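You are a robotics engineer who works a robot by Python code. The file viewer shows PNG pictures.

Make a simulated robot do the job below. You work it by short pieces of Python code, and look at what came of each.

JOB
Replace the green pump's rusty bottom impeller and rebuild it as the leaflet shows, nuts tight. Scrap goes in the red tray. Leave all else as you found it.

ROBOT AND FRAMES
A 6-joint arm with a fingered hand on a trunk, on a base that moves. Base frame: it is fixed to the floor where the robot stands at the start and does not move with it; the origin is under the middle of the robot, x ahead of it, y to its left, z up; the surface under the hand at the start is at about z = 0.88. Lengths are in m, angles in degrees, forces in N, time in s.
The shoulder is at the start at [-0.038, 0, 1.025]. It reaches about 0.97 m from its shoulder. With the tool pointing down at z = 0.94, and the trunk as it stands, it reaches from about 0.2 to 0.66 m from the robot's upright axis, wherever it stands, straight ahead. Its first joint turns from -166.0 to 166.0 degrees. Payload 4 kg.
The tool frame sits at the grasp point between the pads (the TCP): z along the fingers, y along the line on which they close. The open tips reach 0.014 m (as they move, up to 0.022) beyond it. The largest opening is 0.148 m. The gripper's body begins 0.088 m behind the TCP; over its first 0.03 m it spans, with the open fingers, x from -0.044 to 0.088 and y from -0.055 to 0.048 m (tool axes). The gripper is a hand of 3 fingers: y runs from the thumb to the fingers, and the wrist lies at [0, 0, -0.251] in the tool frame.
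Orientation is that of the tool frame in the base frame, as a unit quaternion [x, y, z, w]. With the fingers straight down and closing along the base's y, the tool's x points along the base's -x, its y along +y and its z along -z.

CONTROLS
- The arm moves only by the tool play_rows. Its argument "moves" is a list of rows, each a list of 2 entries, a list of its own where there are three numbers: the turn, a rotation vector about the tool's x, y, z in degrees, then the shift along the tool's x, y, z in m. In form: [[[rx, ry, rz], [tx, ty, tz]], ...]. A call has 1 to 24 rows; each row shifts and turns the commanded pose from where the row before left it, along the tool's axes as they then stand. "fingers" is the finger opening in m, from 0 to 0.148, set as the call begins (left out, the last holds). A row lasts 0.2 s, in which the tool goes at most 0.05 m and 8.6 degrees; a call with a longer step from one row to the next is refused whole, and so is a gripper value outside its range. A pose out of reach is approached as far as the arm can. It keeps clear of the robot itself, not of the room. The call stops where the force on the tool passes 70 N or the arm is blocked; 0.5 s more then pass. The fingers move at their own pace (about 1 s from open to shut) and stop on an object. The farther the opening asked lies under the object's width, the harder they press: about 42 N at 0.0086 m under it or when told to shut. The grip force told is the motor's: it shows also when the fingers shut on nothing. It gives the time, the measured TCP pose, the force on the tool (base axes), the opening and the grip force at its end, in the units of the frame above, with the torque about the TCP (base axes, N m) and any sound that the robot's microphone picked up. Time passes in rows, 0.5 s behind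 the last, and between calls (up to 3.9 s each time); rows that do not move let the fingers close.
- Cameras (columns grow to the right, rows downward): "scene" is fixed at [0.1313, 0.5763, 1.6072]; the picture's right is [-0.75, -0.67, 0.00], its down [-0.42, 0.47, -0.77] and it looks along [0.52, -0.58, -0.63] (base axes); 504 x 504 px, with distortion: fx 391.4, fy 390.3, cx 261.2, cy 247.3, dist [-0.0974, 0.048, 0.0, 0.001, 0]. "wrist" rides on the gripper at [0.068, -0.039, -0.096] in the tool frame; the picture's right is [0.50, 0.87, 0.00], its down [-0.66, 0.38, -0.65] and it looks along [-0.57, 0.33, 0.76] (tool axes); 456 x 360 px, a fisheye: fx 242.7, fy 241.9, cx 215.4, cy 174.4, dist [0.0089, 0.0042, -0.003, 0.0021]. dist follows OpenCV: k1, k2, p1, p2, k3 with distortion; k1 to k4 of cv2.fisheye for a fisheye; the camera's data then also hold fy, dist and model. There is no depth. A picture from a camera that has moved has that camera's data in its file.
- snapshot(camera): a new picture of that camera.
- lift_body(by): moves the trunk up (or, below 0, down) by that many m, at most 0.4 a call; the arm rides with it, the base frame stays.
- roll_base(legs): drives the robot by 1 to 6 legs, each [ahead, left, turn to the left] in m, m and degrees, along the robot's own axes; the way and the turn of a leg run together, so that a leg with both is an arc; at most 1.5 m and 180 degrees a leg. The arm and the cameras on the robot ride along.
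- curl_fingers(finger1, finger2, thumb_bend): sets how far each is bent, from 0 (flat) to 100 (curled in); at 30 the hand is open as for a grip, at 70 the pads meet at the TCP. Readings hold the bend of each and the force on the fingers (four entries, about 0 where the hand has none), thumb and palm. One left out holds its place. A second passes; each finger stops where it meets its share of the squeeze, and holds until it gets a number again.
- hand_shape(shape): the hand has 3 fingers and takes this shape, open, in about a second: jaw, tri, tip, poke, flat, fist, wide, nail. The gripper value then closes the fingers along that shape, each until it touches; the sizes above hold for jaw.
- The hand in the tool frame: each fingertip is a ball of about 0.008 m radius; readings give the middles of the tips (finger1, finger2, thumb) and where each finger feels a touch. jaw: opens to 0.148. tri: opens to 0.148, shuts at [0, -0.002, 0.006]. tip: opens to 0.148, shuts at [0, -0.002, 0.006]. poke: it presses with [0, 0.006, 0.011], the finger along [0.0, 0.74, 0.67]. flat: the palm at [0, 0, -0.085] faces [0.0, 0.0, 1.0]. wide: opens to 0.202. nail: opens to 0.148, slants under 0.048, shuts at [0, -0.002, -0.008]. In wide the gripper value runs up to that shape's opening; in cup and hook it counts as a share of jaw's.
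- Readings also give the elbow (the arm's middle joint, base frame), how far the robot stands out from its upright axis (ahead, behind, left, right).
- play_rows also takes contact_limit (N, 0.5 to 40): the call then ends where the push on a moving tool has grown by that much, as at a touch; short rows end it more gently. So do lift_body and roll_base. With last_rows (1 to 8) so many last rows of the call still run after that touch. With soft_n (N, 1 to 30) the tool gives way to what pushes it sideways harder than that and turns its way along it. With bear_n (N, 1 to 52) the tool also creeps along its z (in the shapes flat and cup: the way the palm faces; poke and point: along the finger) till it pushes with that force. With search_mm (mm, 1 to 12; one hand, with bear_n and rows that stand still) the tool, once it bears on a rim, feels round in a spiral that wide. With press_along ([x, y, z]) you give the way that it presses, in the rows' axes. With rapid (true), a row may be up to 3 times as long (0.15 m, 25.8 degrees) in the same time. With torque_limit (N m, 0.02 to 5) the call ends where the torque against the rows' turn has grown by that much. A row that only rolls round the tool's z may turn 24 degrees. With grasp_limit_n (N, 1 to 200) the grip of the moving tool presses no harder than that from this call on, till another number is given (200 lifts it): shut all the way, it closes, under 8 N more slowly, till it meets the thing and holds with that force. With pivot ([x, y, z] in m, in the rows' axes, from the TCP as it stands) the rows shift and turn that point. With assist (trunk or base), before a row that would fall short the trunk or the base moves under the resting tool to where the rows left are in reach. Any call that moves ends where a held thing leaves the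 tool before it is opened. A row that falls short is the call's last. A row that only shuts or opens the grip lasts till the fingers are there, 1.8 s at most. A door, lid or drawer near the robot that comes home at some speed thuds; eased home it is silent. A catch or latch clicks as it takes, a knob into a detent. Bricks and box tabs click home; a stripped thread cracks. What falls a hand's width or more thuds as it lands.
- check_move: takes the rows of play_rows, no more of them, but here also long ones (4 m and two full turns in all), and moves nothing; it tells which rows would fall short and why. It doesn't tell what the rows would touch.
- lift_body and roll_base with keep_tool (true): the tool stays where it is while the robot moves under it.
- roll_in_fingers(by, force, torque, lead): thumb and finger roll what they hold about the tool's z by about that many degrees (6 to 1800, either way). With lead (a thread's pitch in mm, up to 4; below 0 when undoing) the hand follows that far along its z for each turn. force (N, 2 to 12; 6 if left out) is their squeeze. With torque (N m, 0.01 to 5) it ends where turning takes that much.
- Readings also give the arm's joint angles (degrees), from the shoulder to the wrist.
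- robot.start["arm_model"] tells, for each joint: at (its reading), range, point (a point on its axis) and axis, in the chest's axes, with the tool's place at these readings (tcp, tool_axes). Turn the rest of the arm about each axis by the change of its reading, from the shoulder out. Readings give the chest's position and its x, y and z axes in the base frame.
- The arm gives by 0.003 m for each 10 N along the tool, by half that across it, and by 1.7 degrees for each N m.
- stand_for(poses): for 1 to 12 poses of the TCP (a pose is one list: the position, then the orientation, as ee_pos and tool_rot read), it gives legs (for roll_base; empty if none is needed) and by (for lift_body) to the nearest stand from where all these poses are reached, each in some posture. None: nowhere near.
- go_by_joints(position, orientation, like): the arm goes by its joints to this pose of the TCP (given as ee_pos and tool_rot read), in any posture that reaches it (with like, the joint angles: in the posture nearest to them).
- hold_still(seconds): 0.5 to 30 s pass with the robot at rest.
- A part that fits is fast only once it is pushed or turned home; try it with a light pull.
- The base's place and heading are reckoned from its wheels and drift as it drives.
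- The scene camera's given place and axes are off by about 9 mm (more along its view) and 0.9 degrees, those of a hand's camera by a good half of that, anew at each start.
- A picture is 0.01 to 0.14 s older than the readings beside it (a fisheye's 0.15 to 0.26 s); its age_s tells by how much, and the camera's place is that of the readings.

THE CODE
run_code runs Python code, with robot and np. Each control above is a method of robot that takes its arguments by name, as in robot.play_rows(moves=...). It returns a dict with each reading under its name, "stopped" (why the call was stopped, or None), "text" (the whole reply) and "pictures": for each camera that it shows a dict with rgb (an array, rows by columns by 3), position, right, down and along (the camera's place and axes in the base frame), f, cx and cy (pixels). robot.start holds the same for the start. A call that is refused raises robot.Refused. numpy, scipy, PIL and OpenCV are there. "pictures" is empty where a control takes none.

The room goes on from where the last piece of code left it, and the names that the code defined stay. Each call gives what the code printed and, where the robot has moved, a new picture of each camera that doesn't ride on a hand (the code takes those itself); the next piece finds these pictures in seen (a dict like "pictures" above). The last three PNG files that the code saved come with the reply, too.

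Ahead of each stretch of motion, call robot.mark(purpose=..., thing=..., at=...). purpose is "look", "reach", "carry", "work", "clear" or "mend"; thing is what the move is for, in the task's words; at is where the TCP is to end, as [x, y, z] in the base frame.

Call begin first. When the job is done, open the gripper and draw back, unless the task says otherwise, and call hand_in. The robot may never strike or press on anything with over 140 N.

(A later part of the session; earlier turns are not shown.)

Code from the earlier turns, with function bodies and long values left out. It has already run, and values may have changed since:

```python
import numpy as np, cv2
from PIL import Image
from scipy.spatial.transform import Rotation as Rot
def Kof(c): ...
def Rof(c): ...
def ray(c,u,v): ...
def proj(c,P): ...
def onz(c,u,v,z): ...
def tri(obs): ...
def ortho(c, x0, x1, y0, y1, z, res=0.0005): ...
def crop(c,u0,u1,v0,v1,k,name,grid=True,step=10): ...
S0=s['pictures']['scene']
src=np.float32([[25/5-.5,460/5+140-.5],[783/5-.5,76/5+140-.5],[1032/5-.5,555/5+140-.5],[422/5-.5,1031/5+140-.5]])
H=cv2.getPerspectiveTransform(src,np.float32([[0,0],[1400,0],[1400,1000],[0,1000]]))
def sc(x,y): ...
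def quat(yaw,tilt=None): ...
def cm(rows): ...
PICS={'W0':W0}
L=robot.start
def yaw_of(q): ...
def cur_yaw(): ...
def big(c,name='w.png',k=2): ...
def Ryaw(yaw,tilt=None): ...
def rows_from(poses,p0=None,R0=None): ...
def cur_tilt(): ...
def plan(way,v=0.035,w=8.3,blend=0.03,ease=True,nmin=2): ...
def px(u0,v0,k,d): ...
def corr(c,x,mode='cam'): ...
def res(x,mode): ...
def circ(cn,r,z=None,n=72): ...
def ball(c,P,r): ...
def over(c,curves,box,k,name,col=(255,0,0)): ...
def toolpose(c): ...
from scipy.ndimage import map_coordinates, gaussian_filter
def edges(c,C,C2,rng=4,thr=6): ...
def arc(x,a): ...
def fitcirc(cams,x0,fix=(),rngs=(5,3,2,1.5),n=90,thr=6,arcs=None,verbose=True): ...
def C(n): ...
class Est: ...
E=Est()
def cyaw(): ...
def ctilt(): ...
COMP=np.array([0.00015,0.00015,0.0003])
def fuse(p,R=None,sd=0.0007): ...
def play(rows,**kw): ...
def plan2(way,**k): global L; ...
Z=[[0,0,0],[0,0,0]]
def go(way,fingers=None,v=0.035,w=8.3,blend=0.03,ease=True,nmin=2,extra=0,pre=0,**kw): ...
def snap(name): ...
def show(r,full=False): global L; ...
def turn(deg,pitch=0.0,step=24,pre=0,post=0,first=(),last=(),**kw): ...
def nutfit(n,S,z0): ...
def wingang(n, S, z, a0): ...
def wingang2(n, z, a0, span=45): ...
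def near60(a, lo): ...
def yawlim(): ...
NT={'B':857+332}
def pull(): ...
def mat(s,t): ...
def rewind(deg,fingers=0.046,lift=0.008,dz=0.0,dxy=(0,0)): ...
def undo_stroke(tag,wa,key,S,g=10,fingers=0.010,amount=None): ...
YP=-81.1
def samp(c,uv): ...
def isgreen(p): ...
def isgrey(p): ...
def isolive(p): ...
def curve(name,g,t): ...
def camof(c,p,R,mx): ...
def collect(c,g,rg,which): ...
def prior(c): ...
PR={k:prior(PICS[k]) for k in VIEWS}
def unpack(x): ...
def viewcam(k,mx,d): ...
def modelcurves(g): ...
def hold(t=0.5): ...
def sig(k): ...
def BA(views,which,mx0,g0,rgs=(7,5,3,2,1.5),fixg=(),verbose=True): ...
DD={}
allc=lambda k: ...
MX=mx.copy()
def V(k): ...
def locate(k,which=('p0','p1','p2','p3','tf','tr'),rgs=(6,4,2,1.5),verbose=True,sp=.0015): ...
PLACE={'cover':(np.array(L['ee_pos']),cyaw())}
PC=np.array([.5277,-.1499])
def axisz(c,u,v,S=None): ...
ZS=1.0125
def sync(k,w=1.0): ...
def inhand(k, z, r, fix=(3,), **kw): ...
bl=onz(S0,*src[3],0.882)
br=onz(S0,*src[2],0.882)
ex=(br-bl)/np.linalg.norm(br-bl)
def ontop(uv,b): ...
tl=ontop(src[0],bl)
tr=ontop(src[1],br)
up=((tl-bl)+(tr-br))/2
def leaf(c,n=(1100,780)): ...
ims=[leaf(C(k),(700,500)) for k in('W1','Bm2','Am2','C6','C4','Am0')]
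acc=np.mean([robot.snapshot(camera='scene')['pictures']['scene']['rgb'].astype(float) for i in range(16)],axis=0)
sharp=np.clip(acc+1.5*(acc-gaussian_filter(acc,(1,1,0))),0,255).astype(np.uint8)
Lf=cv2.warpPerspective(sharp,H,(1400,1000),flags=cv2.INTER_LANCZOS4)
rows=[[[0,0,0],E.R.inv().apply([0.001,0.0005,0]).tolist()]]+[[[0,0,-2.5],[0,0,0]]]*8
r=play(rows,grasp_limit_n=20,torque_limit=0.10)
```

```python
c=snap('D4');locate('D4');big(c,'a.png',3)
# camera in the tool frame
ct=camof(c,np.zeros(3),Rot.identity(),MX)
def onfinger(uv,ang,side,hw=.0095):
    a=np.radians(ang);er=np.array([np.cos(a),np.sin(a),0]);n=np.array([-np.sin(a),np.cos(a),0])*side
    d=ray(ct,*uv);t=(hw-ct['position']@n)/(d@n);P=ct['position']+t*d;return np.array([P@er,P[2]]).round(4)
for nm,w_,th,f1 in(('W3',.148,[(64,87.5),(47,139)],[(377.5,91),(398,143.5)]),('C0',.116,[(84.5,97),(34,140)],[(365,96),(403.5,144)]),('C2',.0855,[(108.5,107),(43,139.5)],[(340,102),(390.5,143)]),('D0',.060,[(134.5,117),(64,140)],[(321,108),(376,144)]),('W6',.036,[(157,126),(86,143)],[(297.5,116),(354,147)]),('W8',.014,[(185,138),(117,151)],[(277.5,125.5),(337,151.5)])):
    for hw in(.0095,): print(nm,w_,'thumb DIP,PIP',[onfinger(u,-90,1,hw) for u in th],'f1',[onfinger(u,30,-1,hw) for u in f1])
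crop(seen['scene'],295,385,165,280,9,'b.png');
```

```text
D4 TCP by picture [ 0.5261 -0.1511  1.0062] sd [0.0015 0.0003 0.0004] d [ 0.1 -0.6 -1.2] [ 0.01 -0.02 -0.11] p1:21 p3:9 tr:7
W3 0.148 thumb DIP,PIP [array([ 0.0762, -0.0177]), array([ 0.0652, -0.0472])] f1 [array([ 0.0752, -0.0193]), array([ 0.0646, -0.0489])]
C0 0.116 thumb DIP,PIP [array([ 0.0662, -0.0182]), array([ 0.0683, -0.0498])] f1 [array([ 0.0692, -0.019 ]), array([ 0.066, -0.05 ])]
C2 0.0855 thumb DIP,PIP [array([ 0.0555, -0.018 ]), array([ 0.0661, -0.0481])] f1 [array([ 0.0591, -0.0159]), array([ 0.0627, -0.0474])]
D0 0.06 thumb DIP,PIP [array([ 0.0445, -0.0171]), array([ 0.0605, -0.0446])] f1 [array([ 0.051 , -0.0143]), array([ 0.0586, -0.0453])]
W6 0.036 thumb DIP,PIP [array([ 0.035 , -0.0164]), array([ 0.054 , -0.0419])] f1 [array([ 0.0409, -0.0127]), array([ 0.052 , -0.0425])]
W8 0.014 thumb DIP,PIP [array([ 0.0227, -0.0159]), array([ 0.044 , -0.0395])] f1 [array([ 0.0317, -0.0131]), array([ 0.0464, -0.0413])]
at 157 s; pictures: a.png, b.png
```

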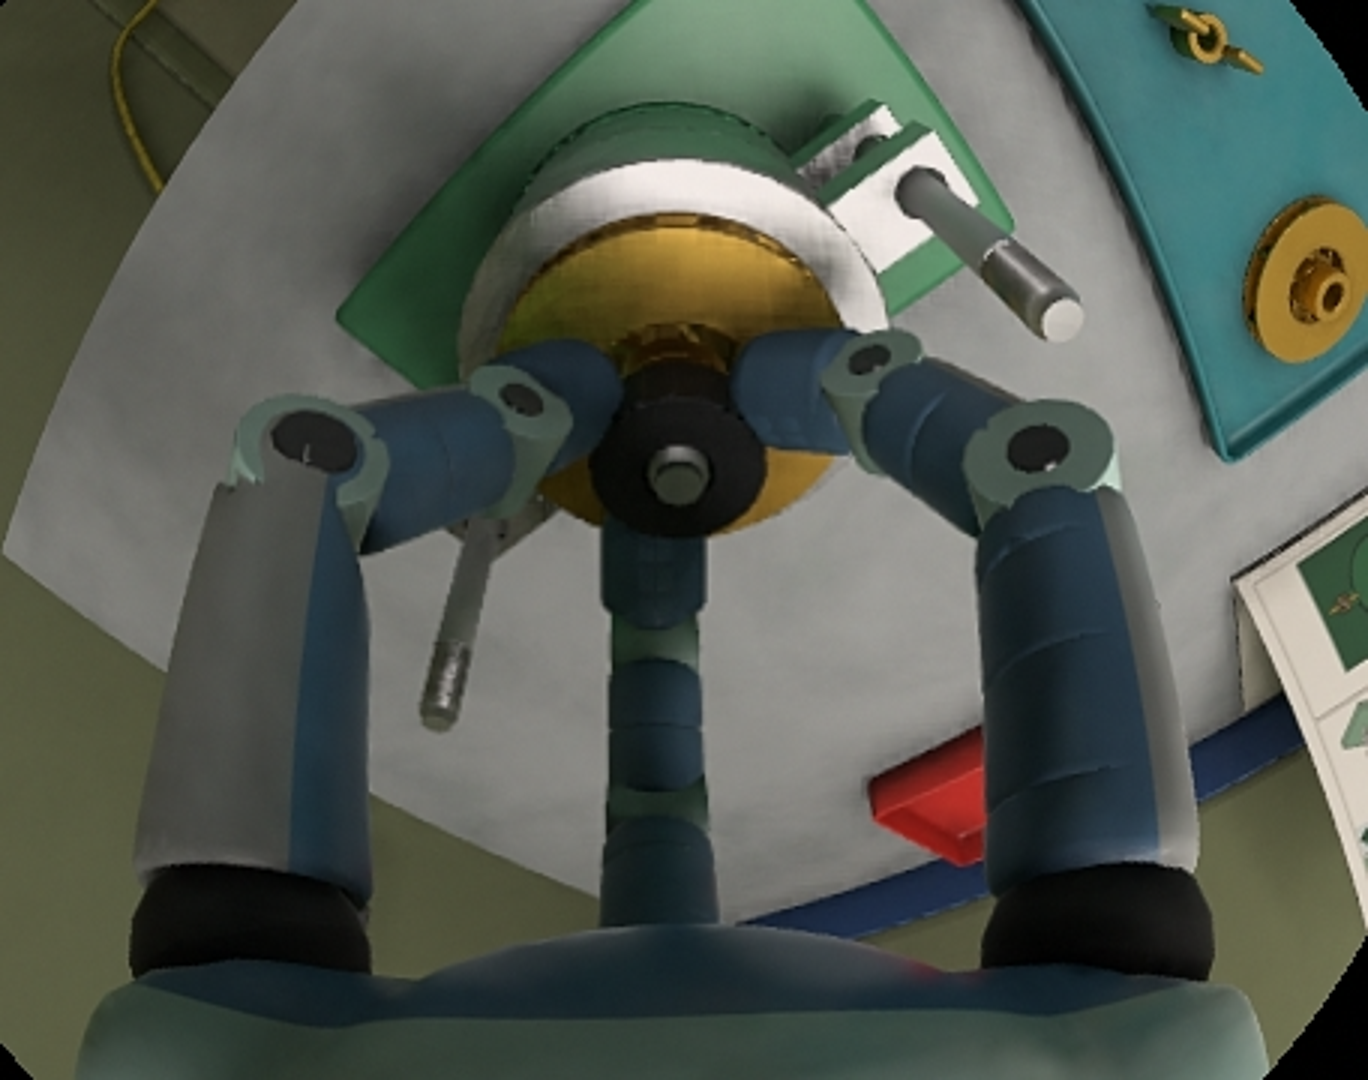

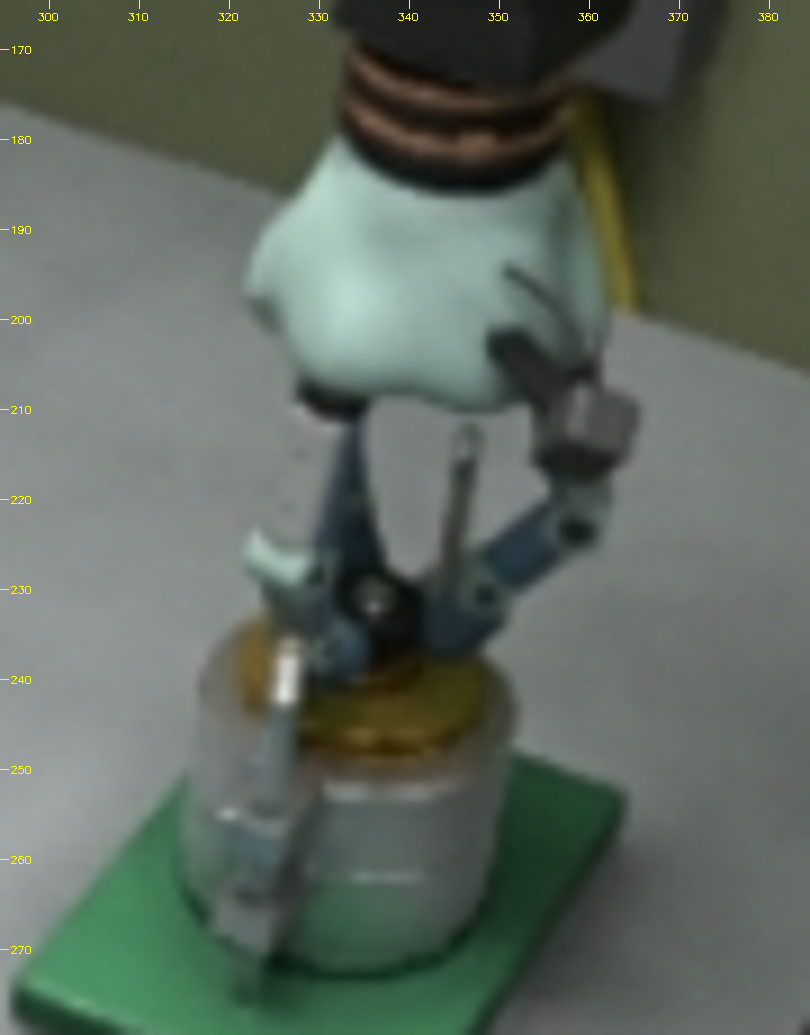

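```python
def tipcentre(r):
    T=np.array(r['fingertips'])[:,:2];A=2*(T[1:]-T[0]);b=(T[1:]**2).sum(1)-(T[0]**2).sum();c=np.linalg.solve(A,b);return c,np.linalg.norm(T[0]-c)
def turnp(deg,piv,pitch=0.0,step=24,pre=0,first=(12,),last=(12,),post=0,**kw):
    a=list(first);rem=abs(deg)-sum(a)-sum(last);n=int(np.ceil(rem/step-1e-6));a+=([rem/n]*n if n>0 else [])+list(last);sg=np.sign(deg);rows=[Z]*pre
    pv=np.array([piv[0],piv[1],0.])
    for x in a:
        t=pv-Rot.from_rotvec([0,0,-sg*x],degrees=True).apply(pv)+[0,0,-sg*x/360*pitch];rows.append([[0,0,float(-sg*x)],t.tolist()])
    return play(rows+[Z]*post,**kw)
print(tipcentre(L))
piv=np.array([0.0005,0.0015])
d=78-cyaw();NT['S']=20+d
try: r=turnp(d,piv,pitch=0.0015,step=20,grasp_limit_n=10,torque_limit=0.4)
except robot.Refused as e:
    print(e);r=turnp(d,piv,pitch=0.0015,step=8.4,first=(4,),last=(4,),grasp_limit_n=10,torque_limit=0.4)
print(r['fingertips'],yawlim())
snap('D5')
```

```text
(array([0.0003, 0.0021]), np.float64(0.019242135068782546))
t 159.2 | ee [0.5314, -0.1497, 1.0089] yaw 78.4 F [3.3, 0.5, -0.4] T [-0.01, 0.02, -0.02] w 0.0236 gf 9.6 ff [10.4, 8.9, 0.0, 0.0, 8.7, 0.0]
   > touch: [[0.0148, 0.0107, 0.0056], [-0.0122, 0.0086, 0.0055], [0.0007, -0.0123, 0.0057]]
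   est [ 0.5295 -0.1486  1.0086] yaw 78.1 tilt [-0.04  0.1 ]
[[0.0202, 0.0108, 0.0052], [-0.0167, 0.0108, 0.0048], [0.0001, -0.0171, 0.0057]] (np.float64(-260.5068368662352), np.float64(83.49316313376481))
at 159 s; pictures: scene
```

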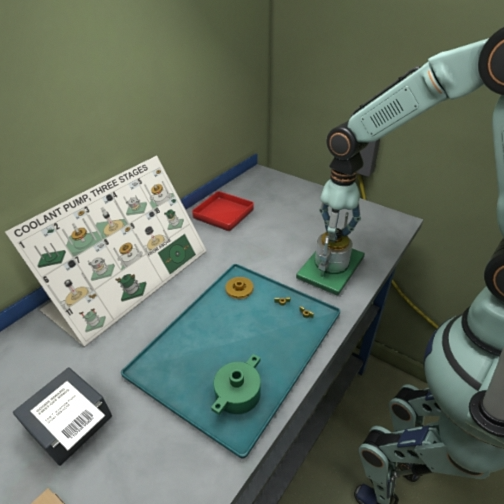

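```python
def rewind2(deg,S,z,fingers=0.040,lift=0.014,extra=1):
    sg=np.sign(deg);n=int(np.ceil((abs(deg)-20)/24));a=(abs(deg)-20)/n
    d=np.r_[S-E.p[:2],0]
    rows=[Z,[[0,0,0],E.R.inv().apply(d+[0,0,lift*.7]).tolist()],[[0,0,float(-sg*8)],[0,0,-lift*0.3]]]+[[[0,0,float(-sg*a)],[0,0,0]]]*n
    dn=E.p[2]+lift-z
    rows+=[[[0,0,float(-sg*8)],[0,0,dn*.6]],[[0,0,float(-sg*4)],[0,0,dn*.4]]]+[Z]*extra
    return play(rows,fingers=fingers)
E.p[:2]=(np.array(L['ee_pos'][:2])-COMP[:2]*L['ft_force'][:2])*.6+.4*E.p[:2]
r=rewind2(-252-cyaw(),PC,1.0085)
def collar(k,z0):
    locate(k);c=V(k)
    sh=fitcirc([c],[*PC,ZS,.0038],fix=(2,3),rngs=(4,2,1.5,1),verbose=False)
    co=fitcirc([c],[*sh[:2],z0,.015],fix=(0,1,3),rngs=(4,2,1.5),verbose=False,thr=3)
    print('   shaft',sh[:2],'collar top',co[2].round(4));return over(c,[circ(sh,sh[3],n=24),circ(co,co[3],n=50)],(175,275,105,195),6,None)
snap('D6')
Image.fromarray(np.hstack([collar('D1',1.0087),collar('D6',1.009)])).save('a.png')
```

```text
t 163.9 | ee [0.5255, -0.1487, 1.0076] yaw -251.9 F [0.3, -0.6, 0.0] T [0.02, 0.0, -0.03] w 0.0404 gf 0.0 ff [0.0, 0.0, 0.0, 0.0, 0.1, 0.0]
   est [ 0.5273 -0.1497  1.0083] yaw -252.0 tilt [-0.07  0.12]
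D1 TCP by picture [ 0.5256 -0.1512  1.0079] sd [0.0002 0.0002 0.0003] d [-0.9  0.1  0. ] [-0.06  0.04 -0.05] p0:6 p1:13 p2:15 tf:6 tr:18
   shaft [ 0.5277 -0.1498] collar top 1.0084
D6 TCP by picture [ 0.526  -0.1501  1.0081] sd [0.0003 0.0015 0.0003] d [-0.4 -0.1 -0.1] [ 0.   -0.01  0.03] p0:22 p2:7 tf:17
   shaft [ 0.5278 -0.1503] collar top 1.0092
at 164 s; pictures: scene, a.png
```

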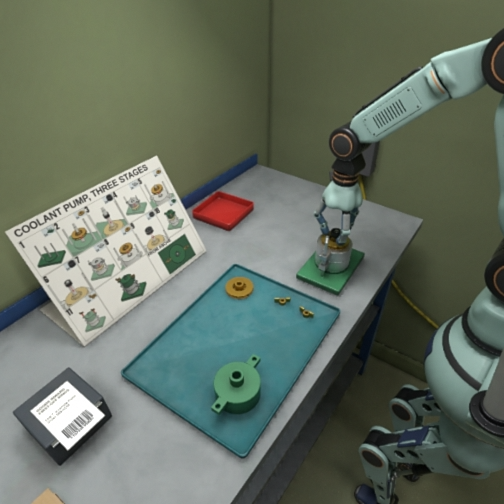

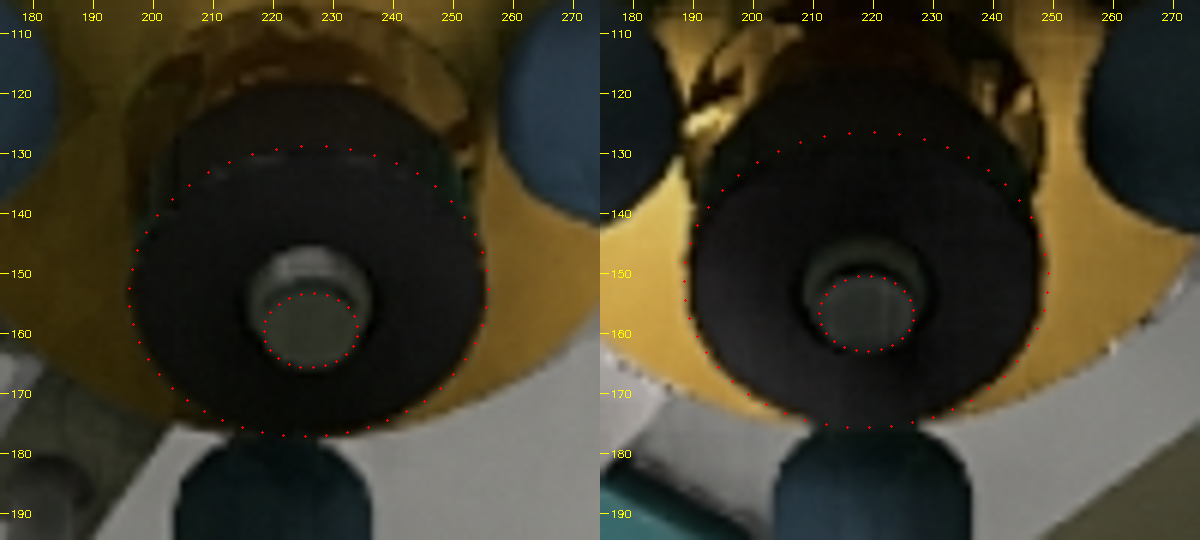

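```python
def shaftstroke(k,deg,g=8,pitch=0.0015,tl=0.4,first=(12,),step=24,last=(12,)):
    # centre on the shaft while the fingers close, then turn
    t=PR[k][0]+DD[k][:3];sh=fitcirc([V(k)],[*PC,ZS,.0038],fix=(2,3),rngs=(4,2,1.5,1),verbose=False)
    d=sh[:2]-t[:2]
    if np.linalg.norm(sh[:2]-PC)>.002: d=PC-t[:2]
    E.p[:2]=PC-d;sg=np.sign(deg)
    a=list(first);rem=abs(deg)-sum(a)-sum(last);n=int(np.ceil(rem/step-1e-6));a+=[rem/n]*n+list(last)
    rows=[[[0,0,0],E.R.inv().apply([*d,0]).tolist()],Z,Z]+[[[0,0,float(-sg*x)],[0,0,float(-sg*x/360*pitch)]] for x in a]
    r=play(rows,fingers=0.0,grasp_limit_n=g,torque_limit=tl);print('   centre',tipcentre(r));return r
ims=[];k='D6';free=False
for i in range(3):
    shaftstroke(k,330,g=10);NT['S']+=330
    if NT['S']>700:
        free=pull()
        if free: break
    if i<2:
        z=1.0085+NT['S']/360*.0015
        rewind2(-330,PC,z);k='D7%d'%i;snap(k);ims.append(collar(k,z))
print(free,NT);snap('D8');ims.append(crop(PICS['D8'],175,275,105,195,6,None))
Image.fromarray(np.hstack(ims)).save('a.png')
```

```text
t 168.5 | ee [0.5274, -0.15, 1.0098] yaw 78.0 F [0.0, 0.5, 0.3] T [0.0, 0.02, -0.03] w 0.0245 gf 6.8 ff [5.6, 5.6, 0.1, 0.0, 6.9, 0.0]
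   > touch: [[0.0125, 0.0071, 0.0055], [-0.0135, 0.0066, 0.0053], [0.0008, -0.0137, 0.0061]]
   est [ 0.5277 -0.1499  1.0097] yaw 78.0 tilt [-0.14  0.03]
   centre (array([-0.0007,  0.0001]), np.float64(0.01989066847887629))
t 173.2 | ee [0.5271, -0.1495, 1.0116] yaw -252.2 F [0.2, 0.2, -0.3] T [-0.02, -0.03, 0.03] w 0.0398 gf 0.0 ff [0.1, 0.1, 0.0, 0.1, 0.0, 0.0]
   est [ 0.5276 -0.1499  1.0107] yaw -252.0 tilt [-0.17  0.03]
D70 TCP by picture [ 0.5279 -0.1495  1.0126] sd [0.0003 0.0003 0.0003] d [-0.2  0.2  0.9] [0.   0.01 0.05] p0:22 p2:7 p3:17 tf:17
   shaft [ 0.5276 -0.1499] collar top 1.0104
t 178.1 | ee [0.5275, -0.1498, 1.0121] yaw 77.8 F [0.3, 0.5, 0.4] T [-0.01, -0.01, -0.03] w 0.0232 gf 7.7 ff [8.4, 7.6, 0.1, 0.0, 9.4, 0.0]
   > touch: [[0.013, 0.0073, 0.0059], [-0.0135, 0.0075, 0.0067], [0.0003, -0.0137, 0.0063]]
   est [ 0.5277 -0.1499  1.0122] yaw 77.9 tilt [-0.18  0.05]
   centre (array([0.    , 0.0006]), np.float64(0.020378793991181168))
t 179.1 | ee [0.5277, -0.1508, 1.0128] yaw 77.8 F [0.1, -0.1, -3.0] T [-0.03, -0.02, -0.06] w 0.023 gf 8.7 ff [8.1, 7.6, 0.0, 0.0, 9.2, 0.0]
   > touch: [[0.0131, 0.0068, 0.0057], [-0.0126, 0.0078, 0.0066], [0.0, -0.0136, 0.006]]
   > stopped in row 2: the force on the tool changed by as much as was asked; the commanded pose now lies on the row's line, as far along as the tool got
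   est [ 0.5277 -0.15    1.0136] yaw 77.9 tilt [-0.2   0.06]
t 183.7 | ee [0.5278, -0.1513, 1.0124] yaw -252.0 F [0.3, 0.7, -0.2] T [0.02, -0.02, -0.01] w 0.0391 gf 0.2 ff [0.1, 0.0, 0.0, 0.0, 0.1, 0.1]
   est [ 0.5277 -0.1501  1.0122] yaw -252.1 tilt [-0.09  0.12]
D71 TCP by picture [ 0.5283 -0.1519  1.0116] sd [0.0003 0.0003 0.0005] d [ 0.2 -0.7 -0.6] [ 0.06 -0.02  0.24] p0:20 p2:6 p3:9 tf:9
   shaft [ 0.529  -0.1523] collar top 1.011
t 187.8 | ee [0.5288, -0.1486, 1.0125] yaw 78.1 F [0.3, -1.0, -1.7] T [-0.07, 0.0, -0.01] w 0.0222 gf 6.6 ff [11.2, 8.2, 0.0, 0.0, 10.8, 0.1]
   > touch: [[0.0149, 0.0065, 0.0072], [-0.0109, 0.0069, 0.0047], [0.0003, -0.013, 0.0064]]
   est [ 0.5278 -0.1497  1.0134] yaw 78.0 tilt [-0.1   0.05]
   centre (array([0.0019, 0.001 ]), np.float64(0.01936431830960122))
t 188.7 | ee [0.5287, -0.1488, 1.0129] yaw 77.9 F [-0.5, 0.4, -0.7] T [0.0, 0.0, 0.01] w 0.0215 gf 8.8 ff [10.6, 7.9, 0.1, 0.0, 9.5, 0.0]
   > touch: [[0.0141, 0.0067, 0.0066], [-0.0109, 0.0071, 0.0059], [0.0009, -0.0135, 0.0065]]
   > stopped in row 2: the force on the tool changed by as much as was asked; the commanded pose now lies on the row's line, as far along as the tool got
   est [ 0.528  -0.1496  1.0129] yaw 78.0 tilt [-0.14  0.03]
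False {'B': np.float64(1507.3275782484632), 'A': np.float64(1531.8908621349171), 'S': np.float64(1149.30642732583)}
at 189 s; pictures: scene, a.png
```

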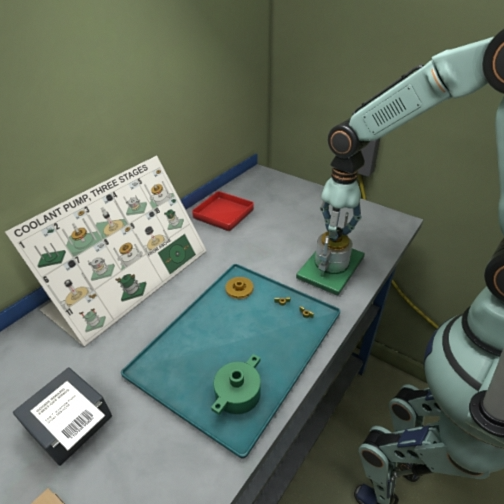

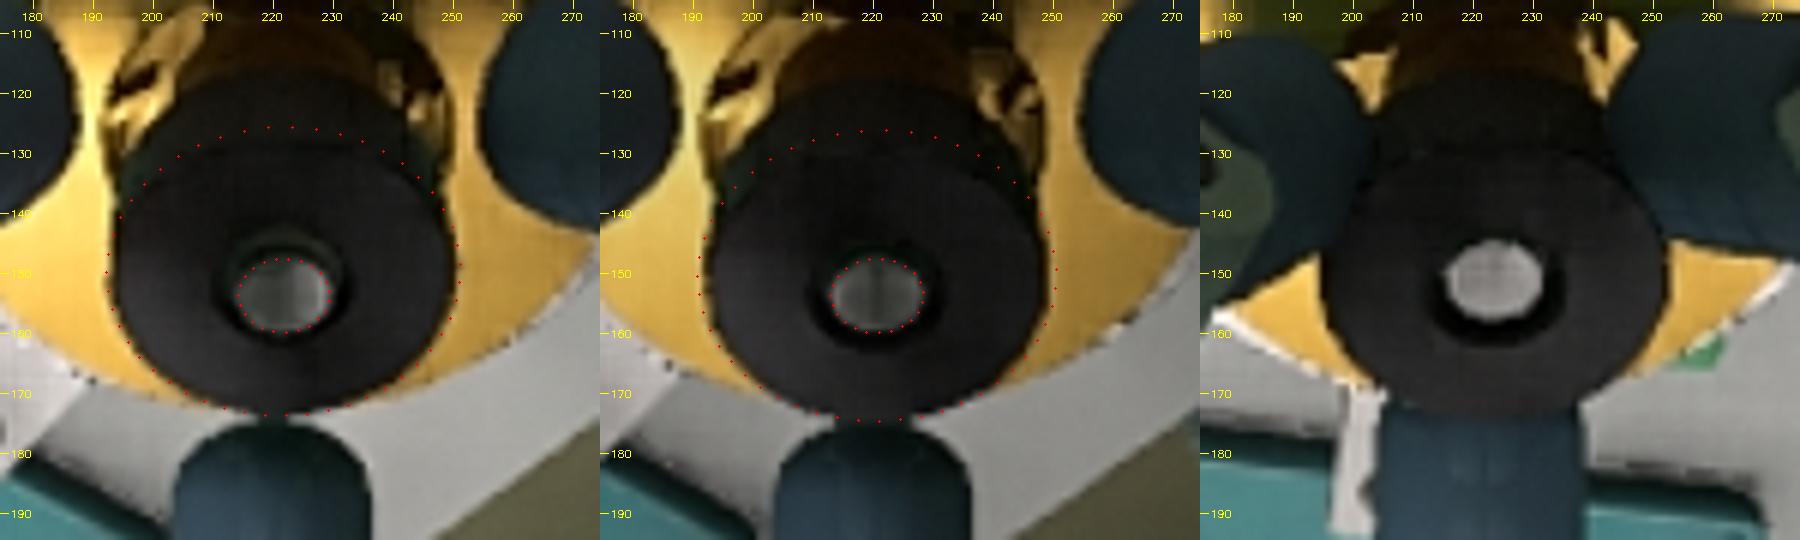

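```python
def shaftstroke(k,deg,g=8,pitch=0.0015,tl=0.4,first=(12,),step=24,last=(12,),z=None):
    t=PR[k][0]+DD[k][:3];sh=fitcirc([V(k)],[*PC,ZS,.0038],fix=(2,3),rngs=(4,2,1.5,1),verbose=False)
    d=sh[:2]-t[:2]
    if np.linalg.norm(d)>.0035: d=PC-t[:2]
    E.p[:2]=PC-d;sg=np.sign(deg);print('   shift',d)
    a=list(first);rem=abs(deg)-sum(a)-sum(last);n=int(np.ceil(rem/step-1e-6));a+=[rem/n]*n+list(last)
    rows=[[[0,0,0],E.R.inv().apply([*d,0]).tolist()],Z,Z]+[[[0,0,float(-sg*x)],[0,0,float(-sg*x/360*pitch)]] for x in a]
    r=play(rows,fingers=0.0,grasp_limit_n=g,torque_limit=tl);print('   centre',tipcentre(r));return r
ims=[]
for i in range(2):
    z=1.0085+NT['S']/360*.0013
    rewind2(-330,PC,z);k='D9%d'%i;snap(k);ims.append(collar(k,z))
    shaftstroke(k,330,g=10);NT['S']+=330
    free=pull()
    if free: break
print(free,NT);snap('D10');ims.append(crop(PICS['D10'],175,275,105,195,6,None))
Image.fromarray(np.hstack(ims)).save('a.png')
```

```text
t 193.3 | ee [0.528, -0.149, 1.0122] yaw -252.3 F [-0.6, 0.1, -0.3] T [0.01, -0.02, 0.02] w 0.042 gf 0.1 ff [0.1, 0.0, 0.0, 0.0, 0.0, 0.0]
   est [ 0.5277 -0.1498  1.0125] yaw -252.1 tilt [-0.13  0.01]
D90 TCP by picture [ 0.5276 -0.1501  1.0134] sd [0.0003 0.0003 0.0004] d [-0.1 -0.   0.9] [0.25 0.06 0.51] p0:22 p2:7 p3:12 tf:17
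   shaft [ 0.5279 -0.1508] collar top 1.013
   shift [ 0.0003 -0.0007]
t 198.2 | ee [0.5271, -0.1487, 1.0143] yaw 78.0 F [-0.7, 0.6, -0.7] T [0.0, -0.01, 0.05] w 0.0272 gf 10.5 ff [9.7, 7.7, 0.0, 0.0, 8.3, 0.0]
   > touch: [[0.0129, 0.0069, 0.0045], [-0.0125, 0.0072, 0.0053], [0.0003, -0.0151, 0.0052]]
   est [ 0.5276 -0.1497  1.014 ] yaw 77.9 tilt [-0.13  0.03]
   centre (array([ 0.0009, -0.0007]), np.float64(0.01995449080475284))
t 199.3 | ee [0.5272, -0.1474, 1.0173] yaw 77.7 F [0.9, -0.8, -1.6] T [0.0, -0.02, 0.01] w 0.0266 gf 9.6 ff [8.7, 7.6, 0.0, 0.0, 7.7, 0.0]
   > touch: [[0.0131, 0.0078, 0.0063], [-0.0125, 0.0065, 0.0054], [-0.0001, -0.0154, 0.0048]]
   est [ 0.5276 -0.1494  1.018 ] yaw 77.8 tilt [-0.12  0.  ]
True {'B': np.float64(1507.3275782484632), 'A': np.float64(1531.8908621349171), 'S': np.float64(1479.30642732583)}
at 199 s; pictures: scene, a.png
```

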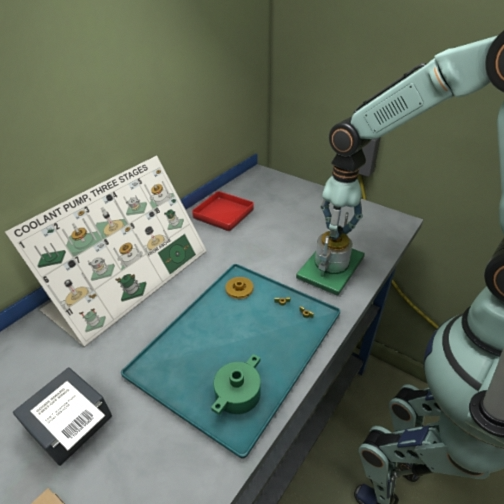

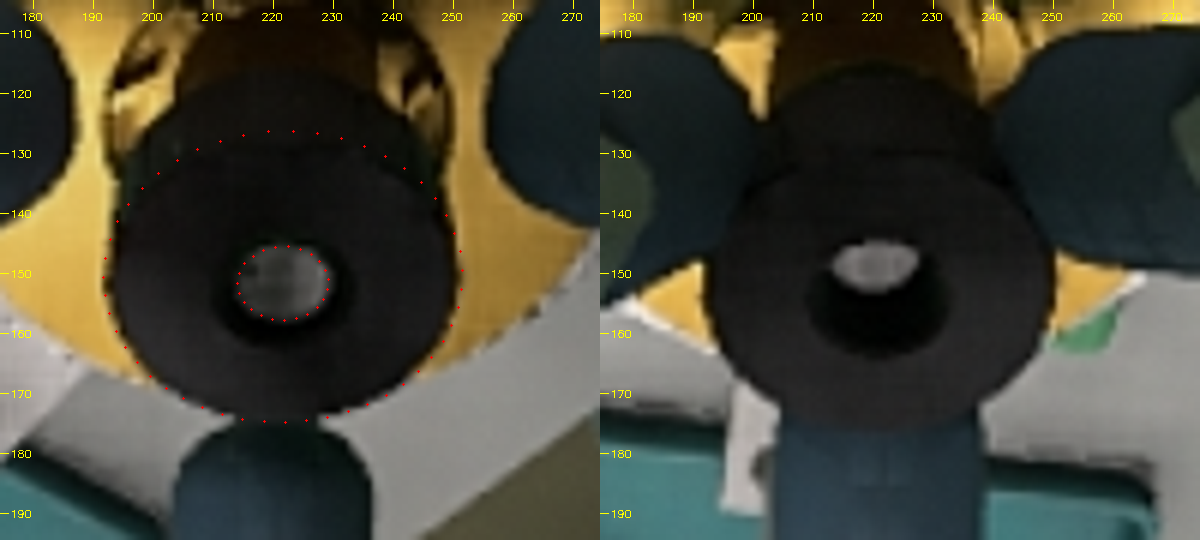

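```python
def setdown(name,xy,zt,yaw,zc=1.075,slow=(),lim=2.5,v=0.035,via=None):
    """lift straight to zc, carry to xy, lower till it touches near zt"""
    robot.mark(purpose='carry',thing=name,at=[*xy,zt])
    p=E.p.copy();y=cyaw();rows=[[[0,0,0],[0,0,-d]] for d in slow];E0=E.p.copy();E.p=E.p+[0,0,sum(slow)]
    u=(xy-p[:2]);D=np.linalg.norm(u);u=u/D;f=min(.125/D,.8)
    way=[([*p[:2],zc+.008],y),([*(p[:2]+u*D*f),zc+.008],y+(yaw-y)*f*.8),([*xy,max(zt+.06,zc-.3*D*(1-f))],y+(yaw-y)*.9),([*xy,zt+.014],yaw)]
    rows+=plan2(way,v=v,blend=[.016,.03,.04]);E.p=E0
    while rows:
        n=len(rows) if len(rows)<=24 else (len(rows)+1)//2
        r=play(rows[:n]);rows=rows[n:]
        if r['stopped']: return r
    snap(name+'_over')
    r=go([([*xy,zt-.008],None)],v=0.004,ease=False,contact_limit=lim)
    snap(name+'_down');PLACE[name]=(np.array(L['ee_pos']),cyaw());return r
def comeback(name,nxt,open1,open2,z,yaw=None,zc=1.07,target_z=None,rise=0.035):
    p=E.p.copy();y=cyaw();yaw=YP if yaw is None else yaw
    robot.mark(purpose='clear',thing=name,at=[*p[:2],p[2]+rise])
    go([([*p[:2],p[2]+rise],None)],fingers=open1,pre=2,v=0.025,extra=0);snap(name+'_left')
    robot.mark(purpose='reach',thing=nxt,at=[*PC,z if target_z is None else target_z])
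    u=(p[:2]-PC);D=np.linalg.norm(u);u=u/D
    return go([([*p[:2],zc-.02 if D>.25 else zc],y+(yaw-y)*.25),([*(PC+u*min(.15,.75*D)),zc+.005],y+(yaw-y)*.6),([*PC,zc+.005],yaw),([*PC,z],yaw)],fingers=open2,v=0.04,blend=[.04,.04,.02],extra=2)
NS=mat(0.125,0.055)
r=setdown('shaft nut',NS,0.899,-10,slow=(.003,.004,.006))
big(PICS['shaft nut_down'],'b.png',2)
if r['stopped'] and 'force' in r['stopped'] and abs(L['ee_pos'][2]-.899)<.005:
    comeback('shaft nut','top impeller',0.05,0.06,1.035,target_z=1.0)
    c=snap('E0');locate('E0');crop(c,150,300,50,200,7,'a.png')
```

```text
t 203.3 | ee [0.4557, 0.101, 0.9124] yaw -9.9 F [1.2, 0.1, 0.0] T [-0.01, 0.0, 0.0] w 0.0269 gf 10.3 ff [8.0, 7.8, 0.0, 0.0, 7.6, 0.0]
   > touch: [[0.0132, 0.0064, 0.0048], [-0.0119, 0.0067, 0.0056], [0.0011, -0.0152, 0.0056]]
   est [0.455  0.1017 0.9128] yaw -10.0 tilt [-0.08  0.01]
t 205.0 | ee [0.4535, 0.1026, 0.8986] yaw -9.6 F [0.4, -1.0, 0.1] T [0.04, 0.02, 0.0] w 0.0269 gf 10.3 ff [9.1, 8.1, 0.0, 0.0, 7.9, 0.0]
   > touch: [[0.0136, 0.0076, 0.0064], [-0.0112, 0.0075, 0.0061], [-0.0001, -0.0151, 0.005]]
   > stopped in row 6: the force on the tool changed by as much as was asked; the commanded pose now lies on the row's line, as far along as the tool got
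   est [0.4544 0.1021 0.8986] yaw -9.9 tilt [-0.06  0.03]
t 207.9 | ee [0.4539, 0.1043, 0.9335] yaw -9.6 F [-0.3, -0.9, -0.1] T [0.0, 0.03, 0.02] w 0.0515 gf 0.0 ff [0.0, 0.0, 0.1, 0.0, 0.1, 0.0]
   est [0.4542 0.1026 0.9335] yaw -9.8 tilt [-0.05  0.03]
t 210.8 | ee [0.5248, -0.1519, 1.0332] yaw -81.4 F [0.4, 0.4, -0.3] T [0.0, 0.0, 0.0] w 0.0606 gf 0.1 ff [0.1, 0.1, 0.0, 0.0, 0.0, 0.1]
   > mean force: [0.34, -0.43, -0.72]
   est [ 0.5265 -0.1507  1.0342] yaw -81.2 tilt [ 0.09 -0.01]
E0 TCP by picture [ 0.5245 -0.1506  1.0326] sd [0.0002 0.0002 0.0003] d [-1.   0.6 -0.6] [0.07 0.03 0.03] p0:9 p1:14 p2:16 p3:8 tr:21
at 211 s; pictures: scene, b.png, a.png
```

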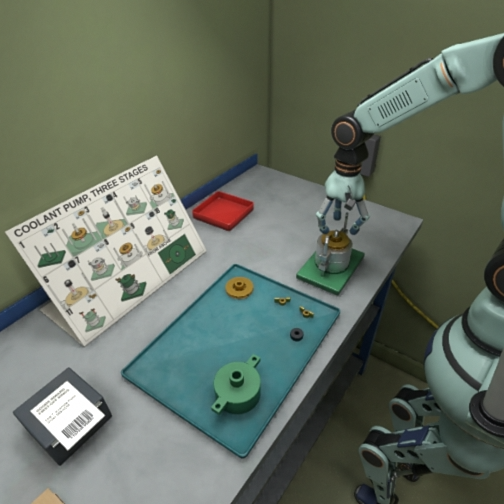

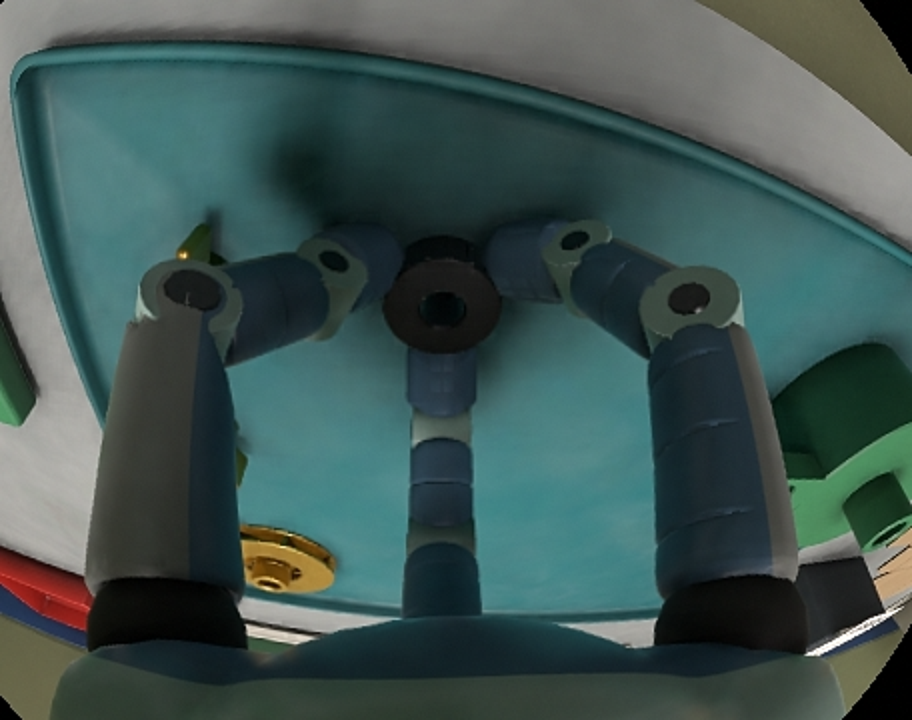

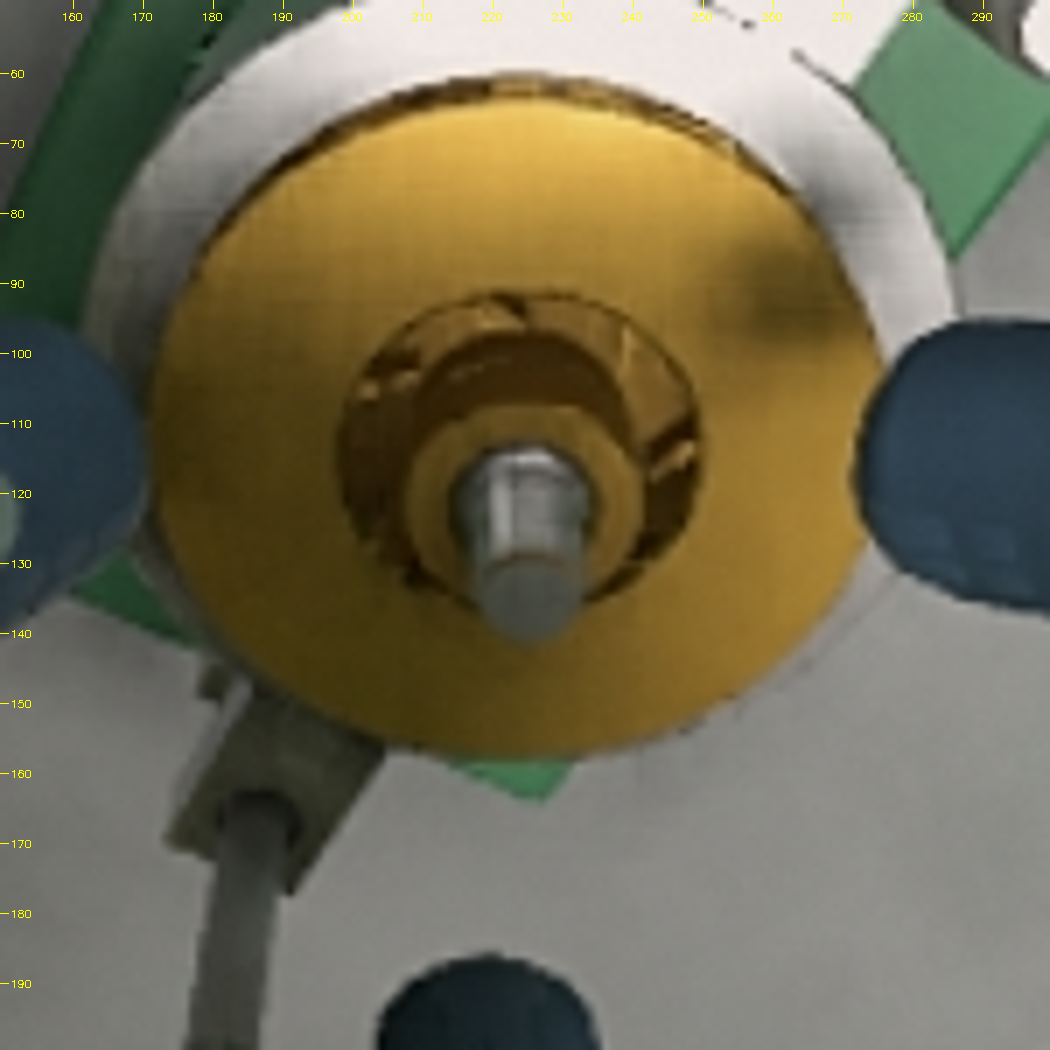

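```python
c=V('E0')
sh=fitcirc([c],[*PC,ZS,.0038],fix=(2,3),rngs=(3,2,1.5,1))
cs=[V(k) for k in('D0','D1','E0','D70','D6')]
shr=fitcirc(cs,[*PC,.9855,.0355],fix=(0,1),rngs=(3,2,1.5),arcs=[[(200,400)]]*3+[[(30,240)]]*2)
ey=fitcirc([cs[0],cs[2]],[*PC,.985,.017],fix=(0,1),rngs=(2,1.5))
hub=fitcirc([c],[*PC,axisz(c,224.3,122)[2],.0105],fix=(0,1),rngs=(2,1.5))
bore=fitcirc([c],[*PC,hub[2],.0062],fix=(0,1,2),rngs=(1.5,1),arcs=[[(0,60),(200,260)]])
over(c,[circ(x,x[3]) for x in(sh,shr,ey,hub,bore)]+[circ(PC,.036,.975)],(160,290,50,170),9,'a.png')
# the new impeller on the mat
cs=[V(k) for k in('W2','D0','D4','Bp','C0d')]
ni=fitcirc(cs,[.655,.078,.896,.036],rngs=(8,6,4,2,1.5));nh=fitcirc(cs,[*ni[:2],ni[2]+.01,.0105],rngs=(3,2,1.5,1));nb=fitcirc(cs,[*nh[:3],.006],rngs=(2,1.5,1))
k='Bm0';cc=V(k);over(cc,[circ(x,x[3]) for x in(ni,nh,nb)]+[circ(ni,ni[3],.884)],(255,330,230,290),12,'b.png');
```

```text
circle [ 0.5278 -0.1499  1.0125  0.0038] n 66 med res 0.02
circle [ 0.5277 -0.1499  0.9863  0.0354] n 189 med res 0.27
circle [ 0.5277 -0.1499  0.9861  0.0176] n 141 med res 0.22
circle [ 0.5277 -0.1499  0.9962  0.0107] n 75 med res 0.23
circle [ 0.5277 -0.1499  0.9962  0.0056] n 24 med res 0.22
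circle [0.6572 0.0747 0.8967 0.0352] n 315 med res 0.24
circle [0.6576 0.0753 0.9057 0.0064] n 379 med res 0.22
circle [0.6576 0.0753 0.9057 0.0064] n 380 med res 0.23
at 211 s; pictures: a.png, b.png
```

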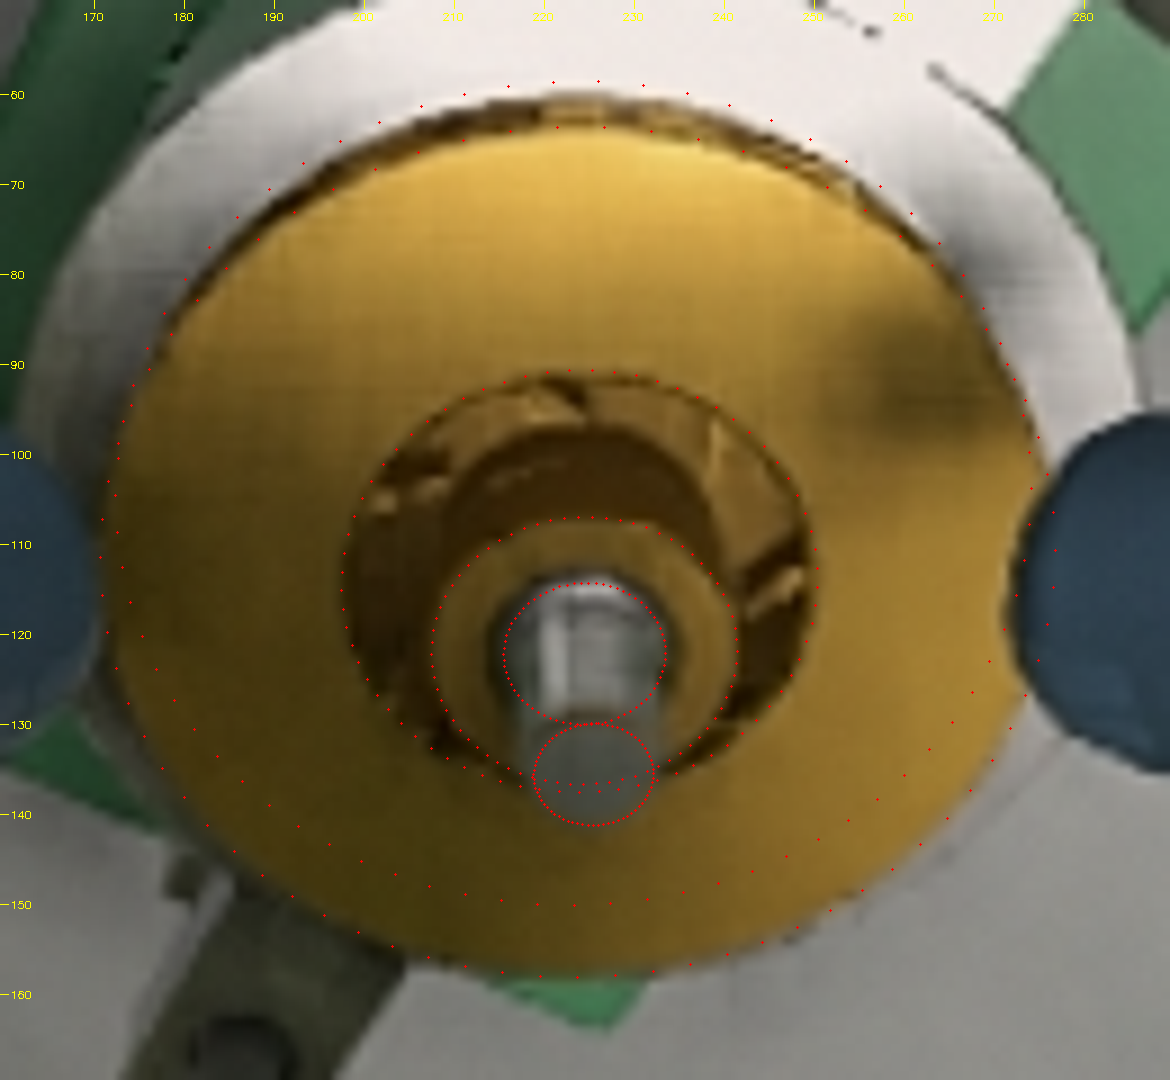

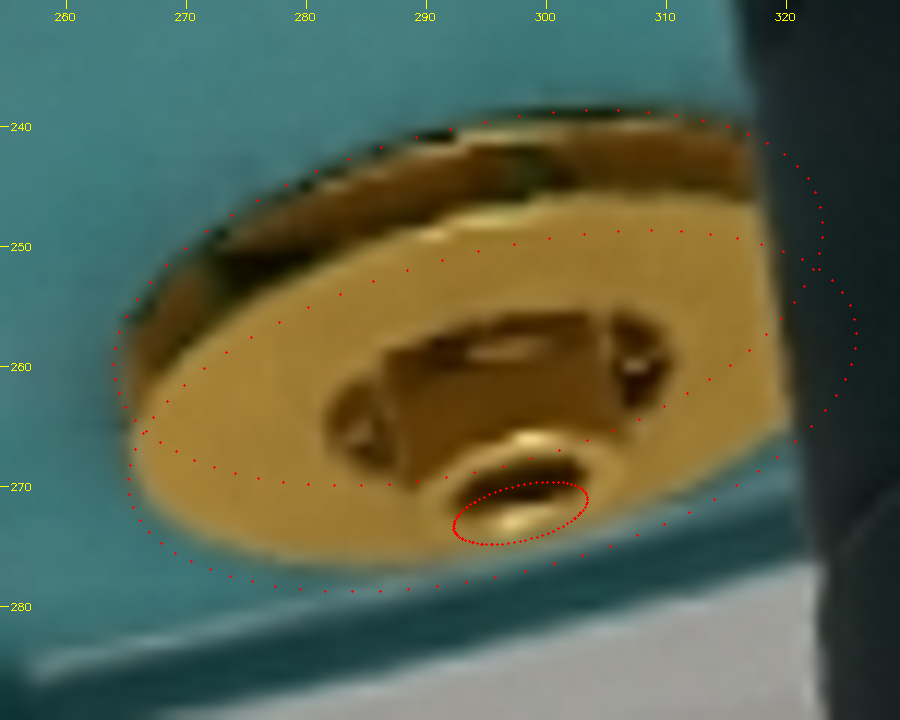

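```python
def onshaft(k):
    """TCP from the picture, tied to the shaft's tip if that is seen"""
    t=PR[k][0]+DD[k][:3];sh=fitcirc([V(k)],[*PC,ZS,.0038],fix=(2,3),rngs=(4,2,1.5,1),verbose=False);d=sh[:2]-PC
    print('   shaft seen off by',(d*1000).round(1))
    if np.linalg.norm(d)<.003: DD[k][:2]-=d
    sync(k)
onshaft('E0')
go([([*PC,1.009],YP)],fingers=0.036,v=0.012,extra=1);snap('E1');locate('E1');onshaft('E1')
r=go([([*PC,0.997],YP)],v=0.002,ease=False,contact_limit=2);print(r['fingertips'])
r=play([Z]*5,fingers=0.0,grasp_limit_n=12);print(r['fingertips'],tipcentre(r));snap('E2');locate('E2')
robot.mark(purpose='carry',thing='top impeller',at=[*mat(0.17,0.25),0.91])
r=go([([*E.p[:2],E.p[2]+0.010],None)],v=0.004,ease=False,contact_limit=7,extra=2);print(r['fingertips']);snap('E3');locate('E3')
Image.fromarray(np.hstack([crop(PICS[n],150,295,75,215,4,None) for n in('E1','E2','E3')])).save('a.png')
```

```text
shaft seen off by [0.1 0. ]
t 212.1 | ee [0.5284, -0.149, 1.0088] yaw -81.2 F [0.5, -0.2, -0.8] T [0.01, -0.04, 0.0] w 0.035 gf 0.1 ff [0.1, 0.0, 0.0, 0.0, 0.0, 0.0]
   est [ 0.5279 -0.1496  1.0089] yaw -81.1 tilt [ 0.08 -0.03]
E1 TCP by picture [ 0.5285 -0.1486  1.0096] sd [0.0002 0.0002 0.0003] d [-0.4  0.4  0.8] [-0.06  0.03 -0.07] p0:8 p1:13 p2:19 tf:13 tr:18
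   shaft seen off by [0.1 0.1]
t 213.8 | ee [0.529, -0.1515, 1.0009] yaw -81.2 F [-1.2, 0.3, 0.5] T [-0.01, -0.02, -0.03] w 0.0346 gf 0.1 ff [0.1, 0.2, 0.0, 0.1, 0.0, 0.0]
   > stopped in row 6: the force on the tool changed by as much as was asked; the commanded pose now lies on the row's line, as far along as the tool got
   est [ 0.5282 -0.1502  1.0009] yaw -81.1 tilt [ 0.07 -0.01]
[[0.0223, 0.0134, 0.0057], [-0.0225, 0.0129, 0.0058], [0.0003, -0.0266, 0.0068]]
t 215.4 | ee [0.5287, -0.1516, 1.0006] yaw -81.2 F [-1.0, 0.3, -1.2] T [-0.02, 0.0, 0.03] w 0.0161 gf 11.6 ff [11.8, 10.4, 0.0, 0.0, 11.7, 0.0]
   > mean force: [-0.37, -0.05, 0.6]
   > touch: [[0.0095, 0.0057, 0.006], [-0.0079, 0.005, 0.0061], [0.0005, -0.0109, 0.0059]]
   est [ 0.5284 -0.1506  1.0009] yaw -81.2 tilt [ 0.12 -0.02]
[[0.0141, 0.0082, 0.0057], [-0.0134, 0.0078, 0.0065], [-0.0005, -0.0164, 0.0057]] (array([ 0.0005, -0.0003]), np.float64(0.01608537429968901))
E2 TCP by picture [ 0.5276 -0.15    1.0017] sd [0.0002 0.0002 0.0003] d [-0.9  0.7  0.8] [-0.08  0.06 -0.04] p0:6 p1:13 p2:23 tf:14 tr:17
t 216.6 | ee [0.5287, -0.1499, 1.0119] yaw -81.2 F [-1.7, -0.8, -2.0] T [-0.04, 0.03, 0.03] w 0.0163 gf 11.9 ff [11.4, 9.6, 0.0, 0.0, 12.1, 0.1]
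   > mean force: [-2.31, -0.61, -1.94]
   > touch: [[0.0104, 0.0049, 0.0061], [-0.0086, 0.0052, 0.0059], [0.0008, -0.0112, 0.0062]]
   est [ 0.5285 -0.1504  1.0115] yaw -81.2 tilt [0.04 0.  ]
[[0.0141, 0.0082, 0.0057], [-0.0127, 0.006, 0.0047], [-0.0005, -0.0164, 0.0057]]
E3 TCP by picture [ 0.5284 -0.1498  1.0122] sd [0.0002 0.0002 0.0003] d [-0.6  0.5  0.4] [-0.04  0.03 -0.09] p0:6 p1:12 p2:23 tf:14 tr:16
at 217 s; pictures: scene, a.png
```

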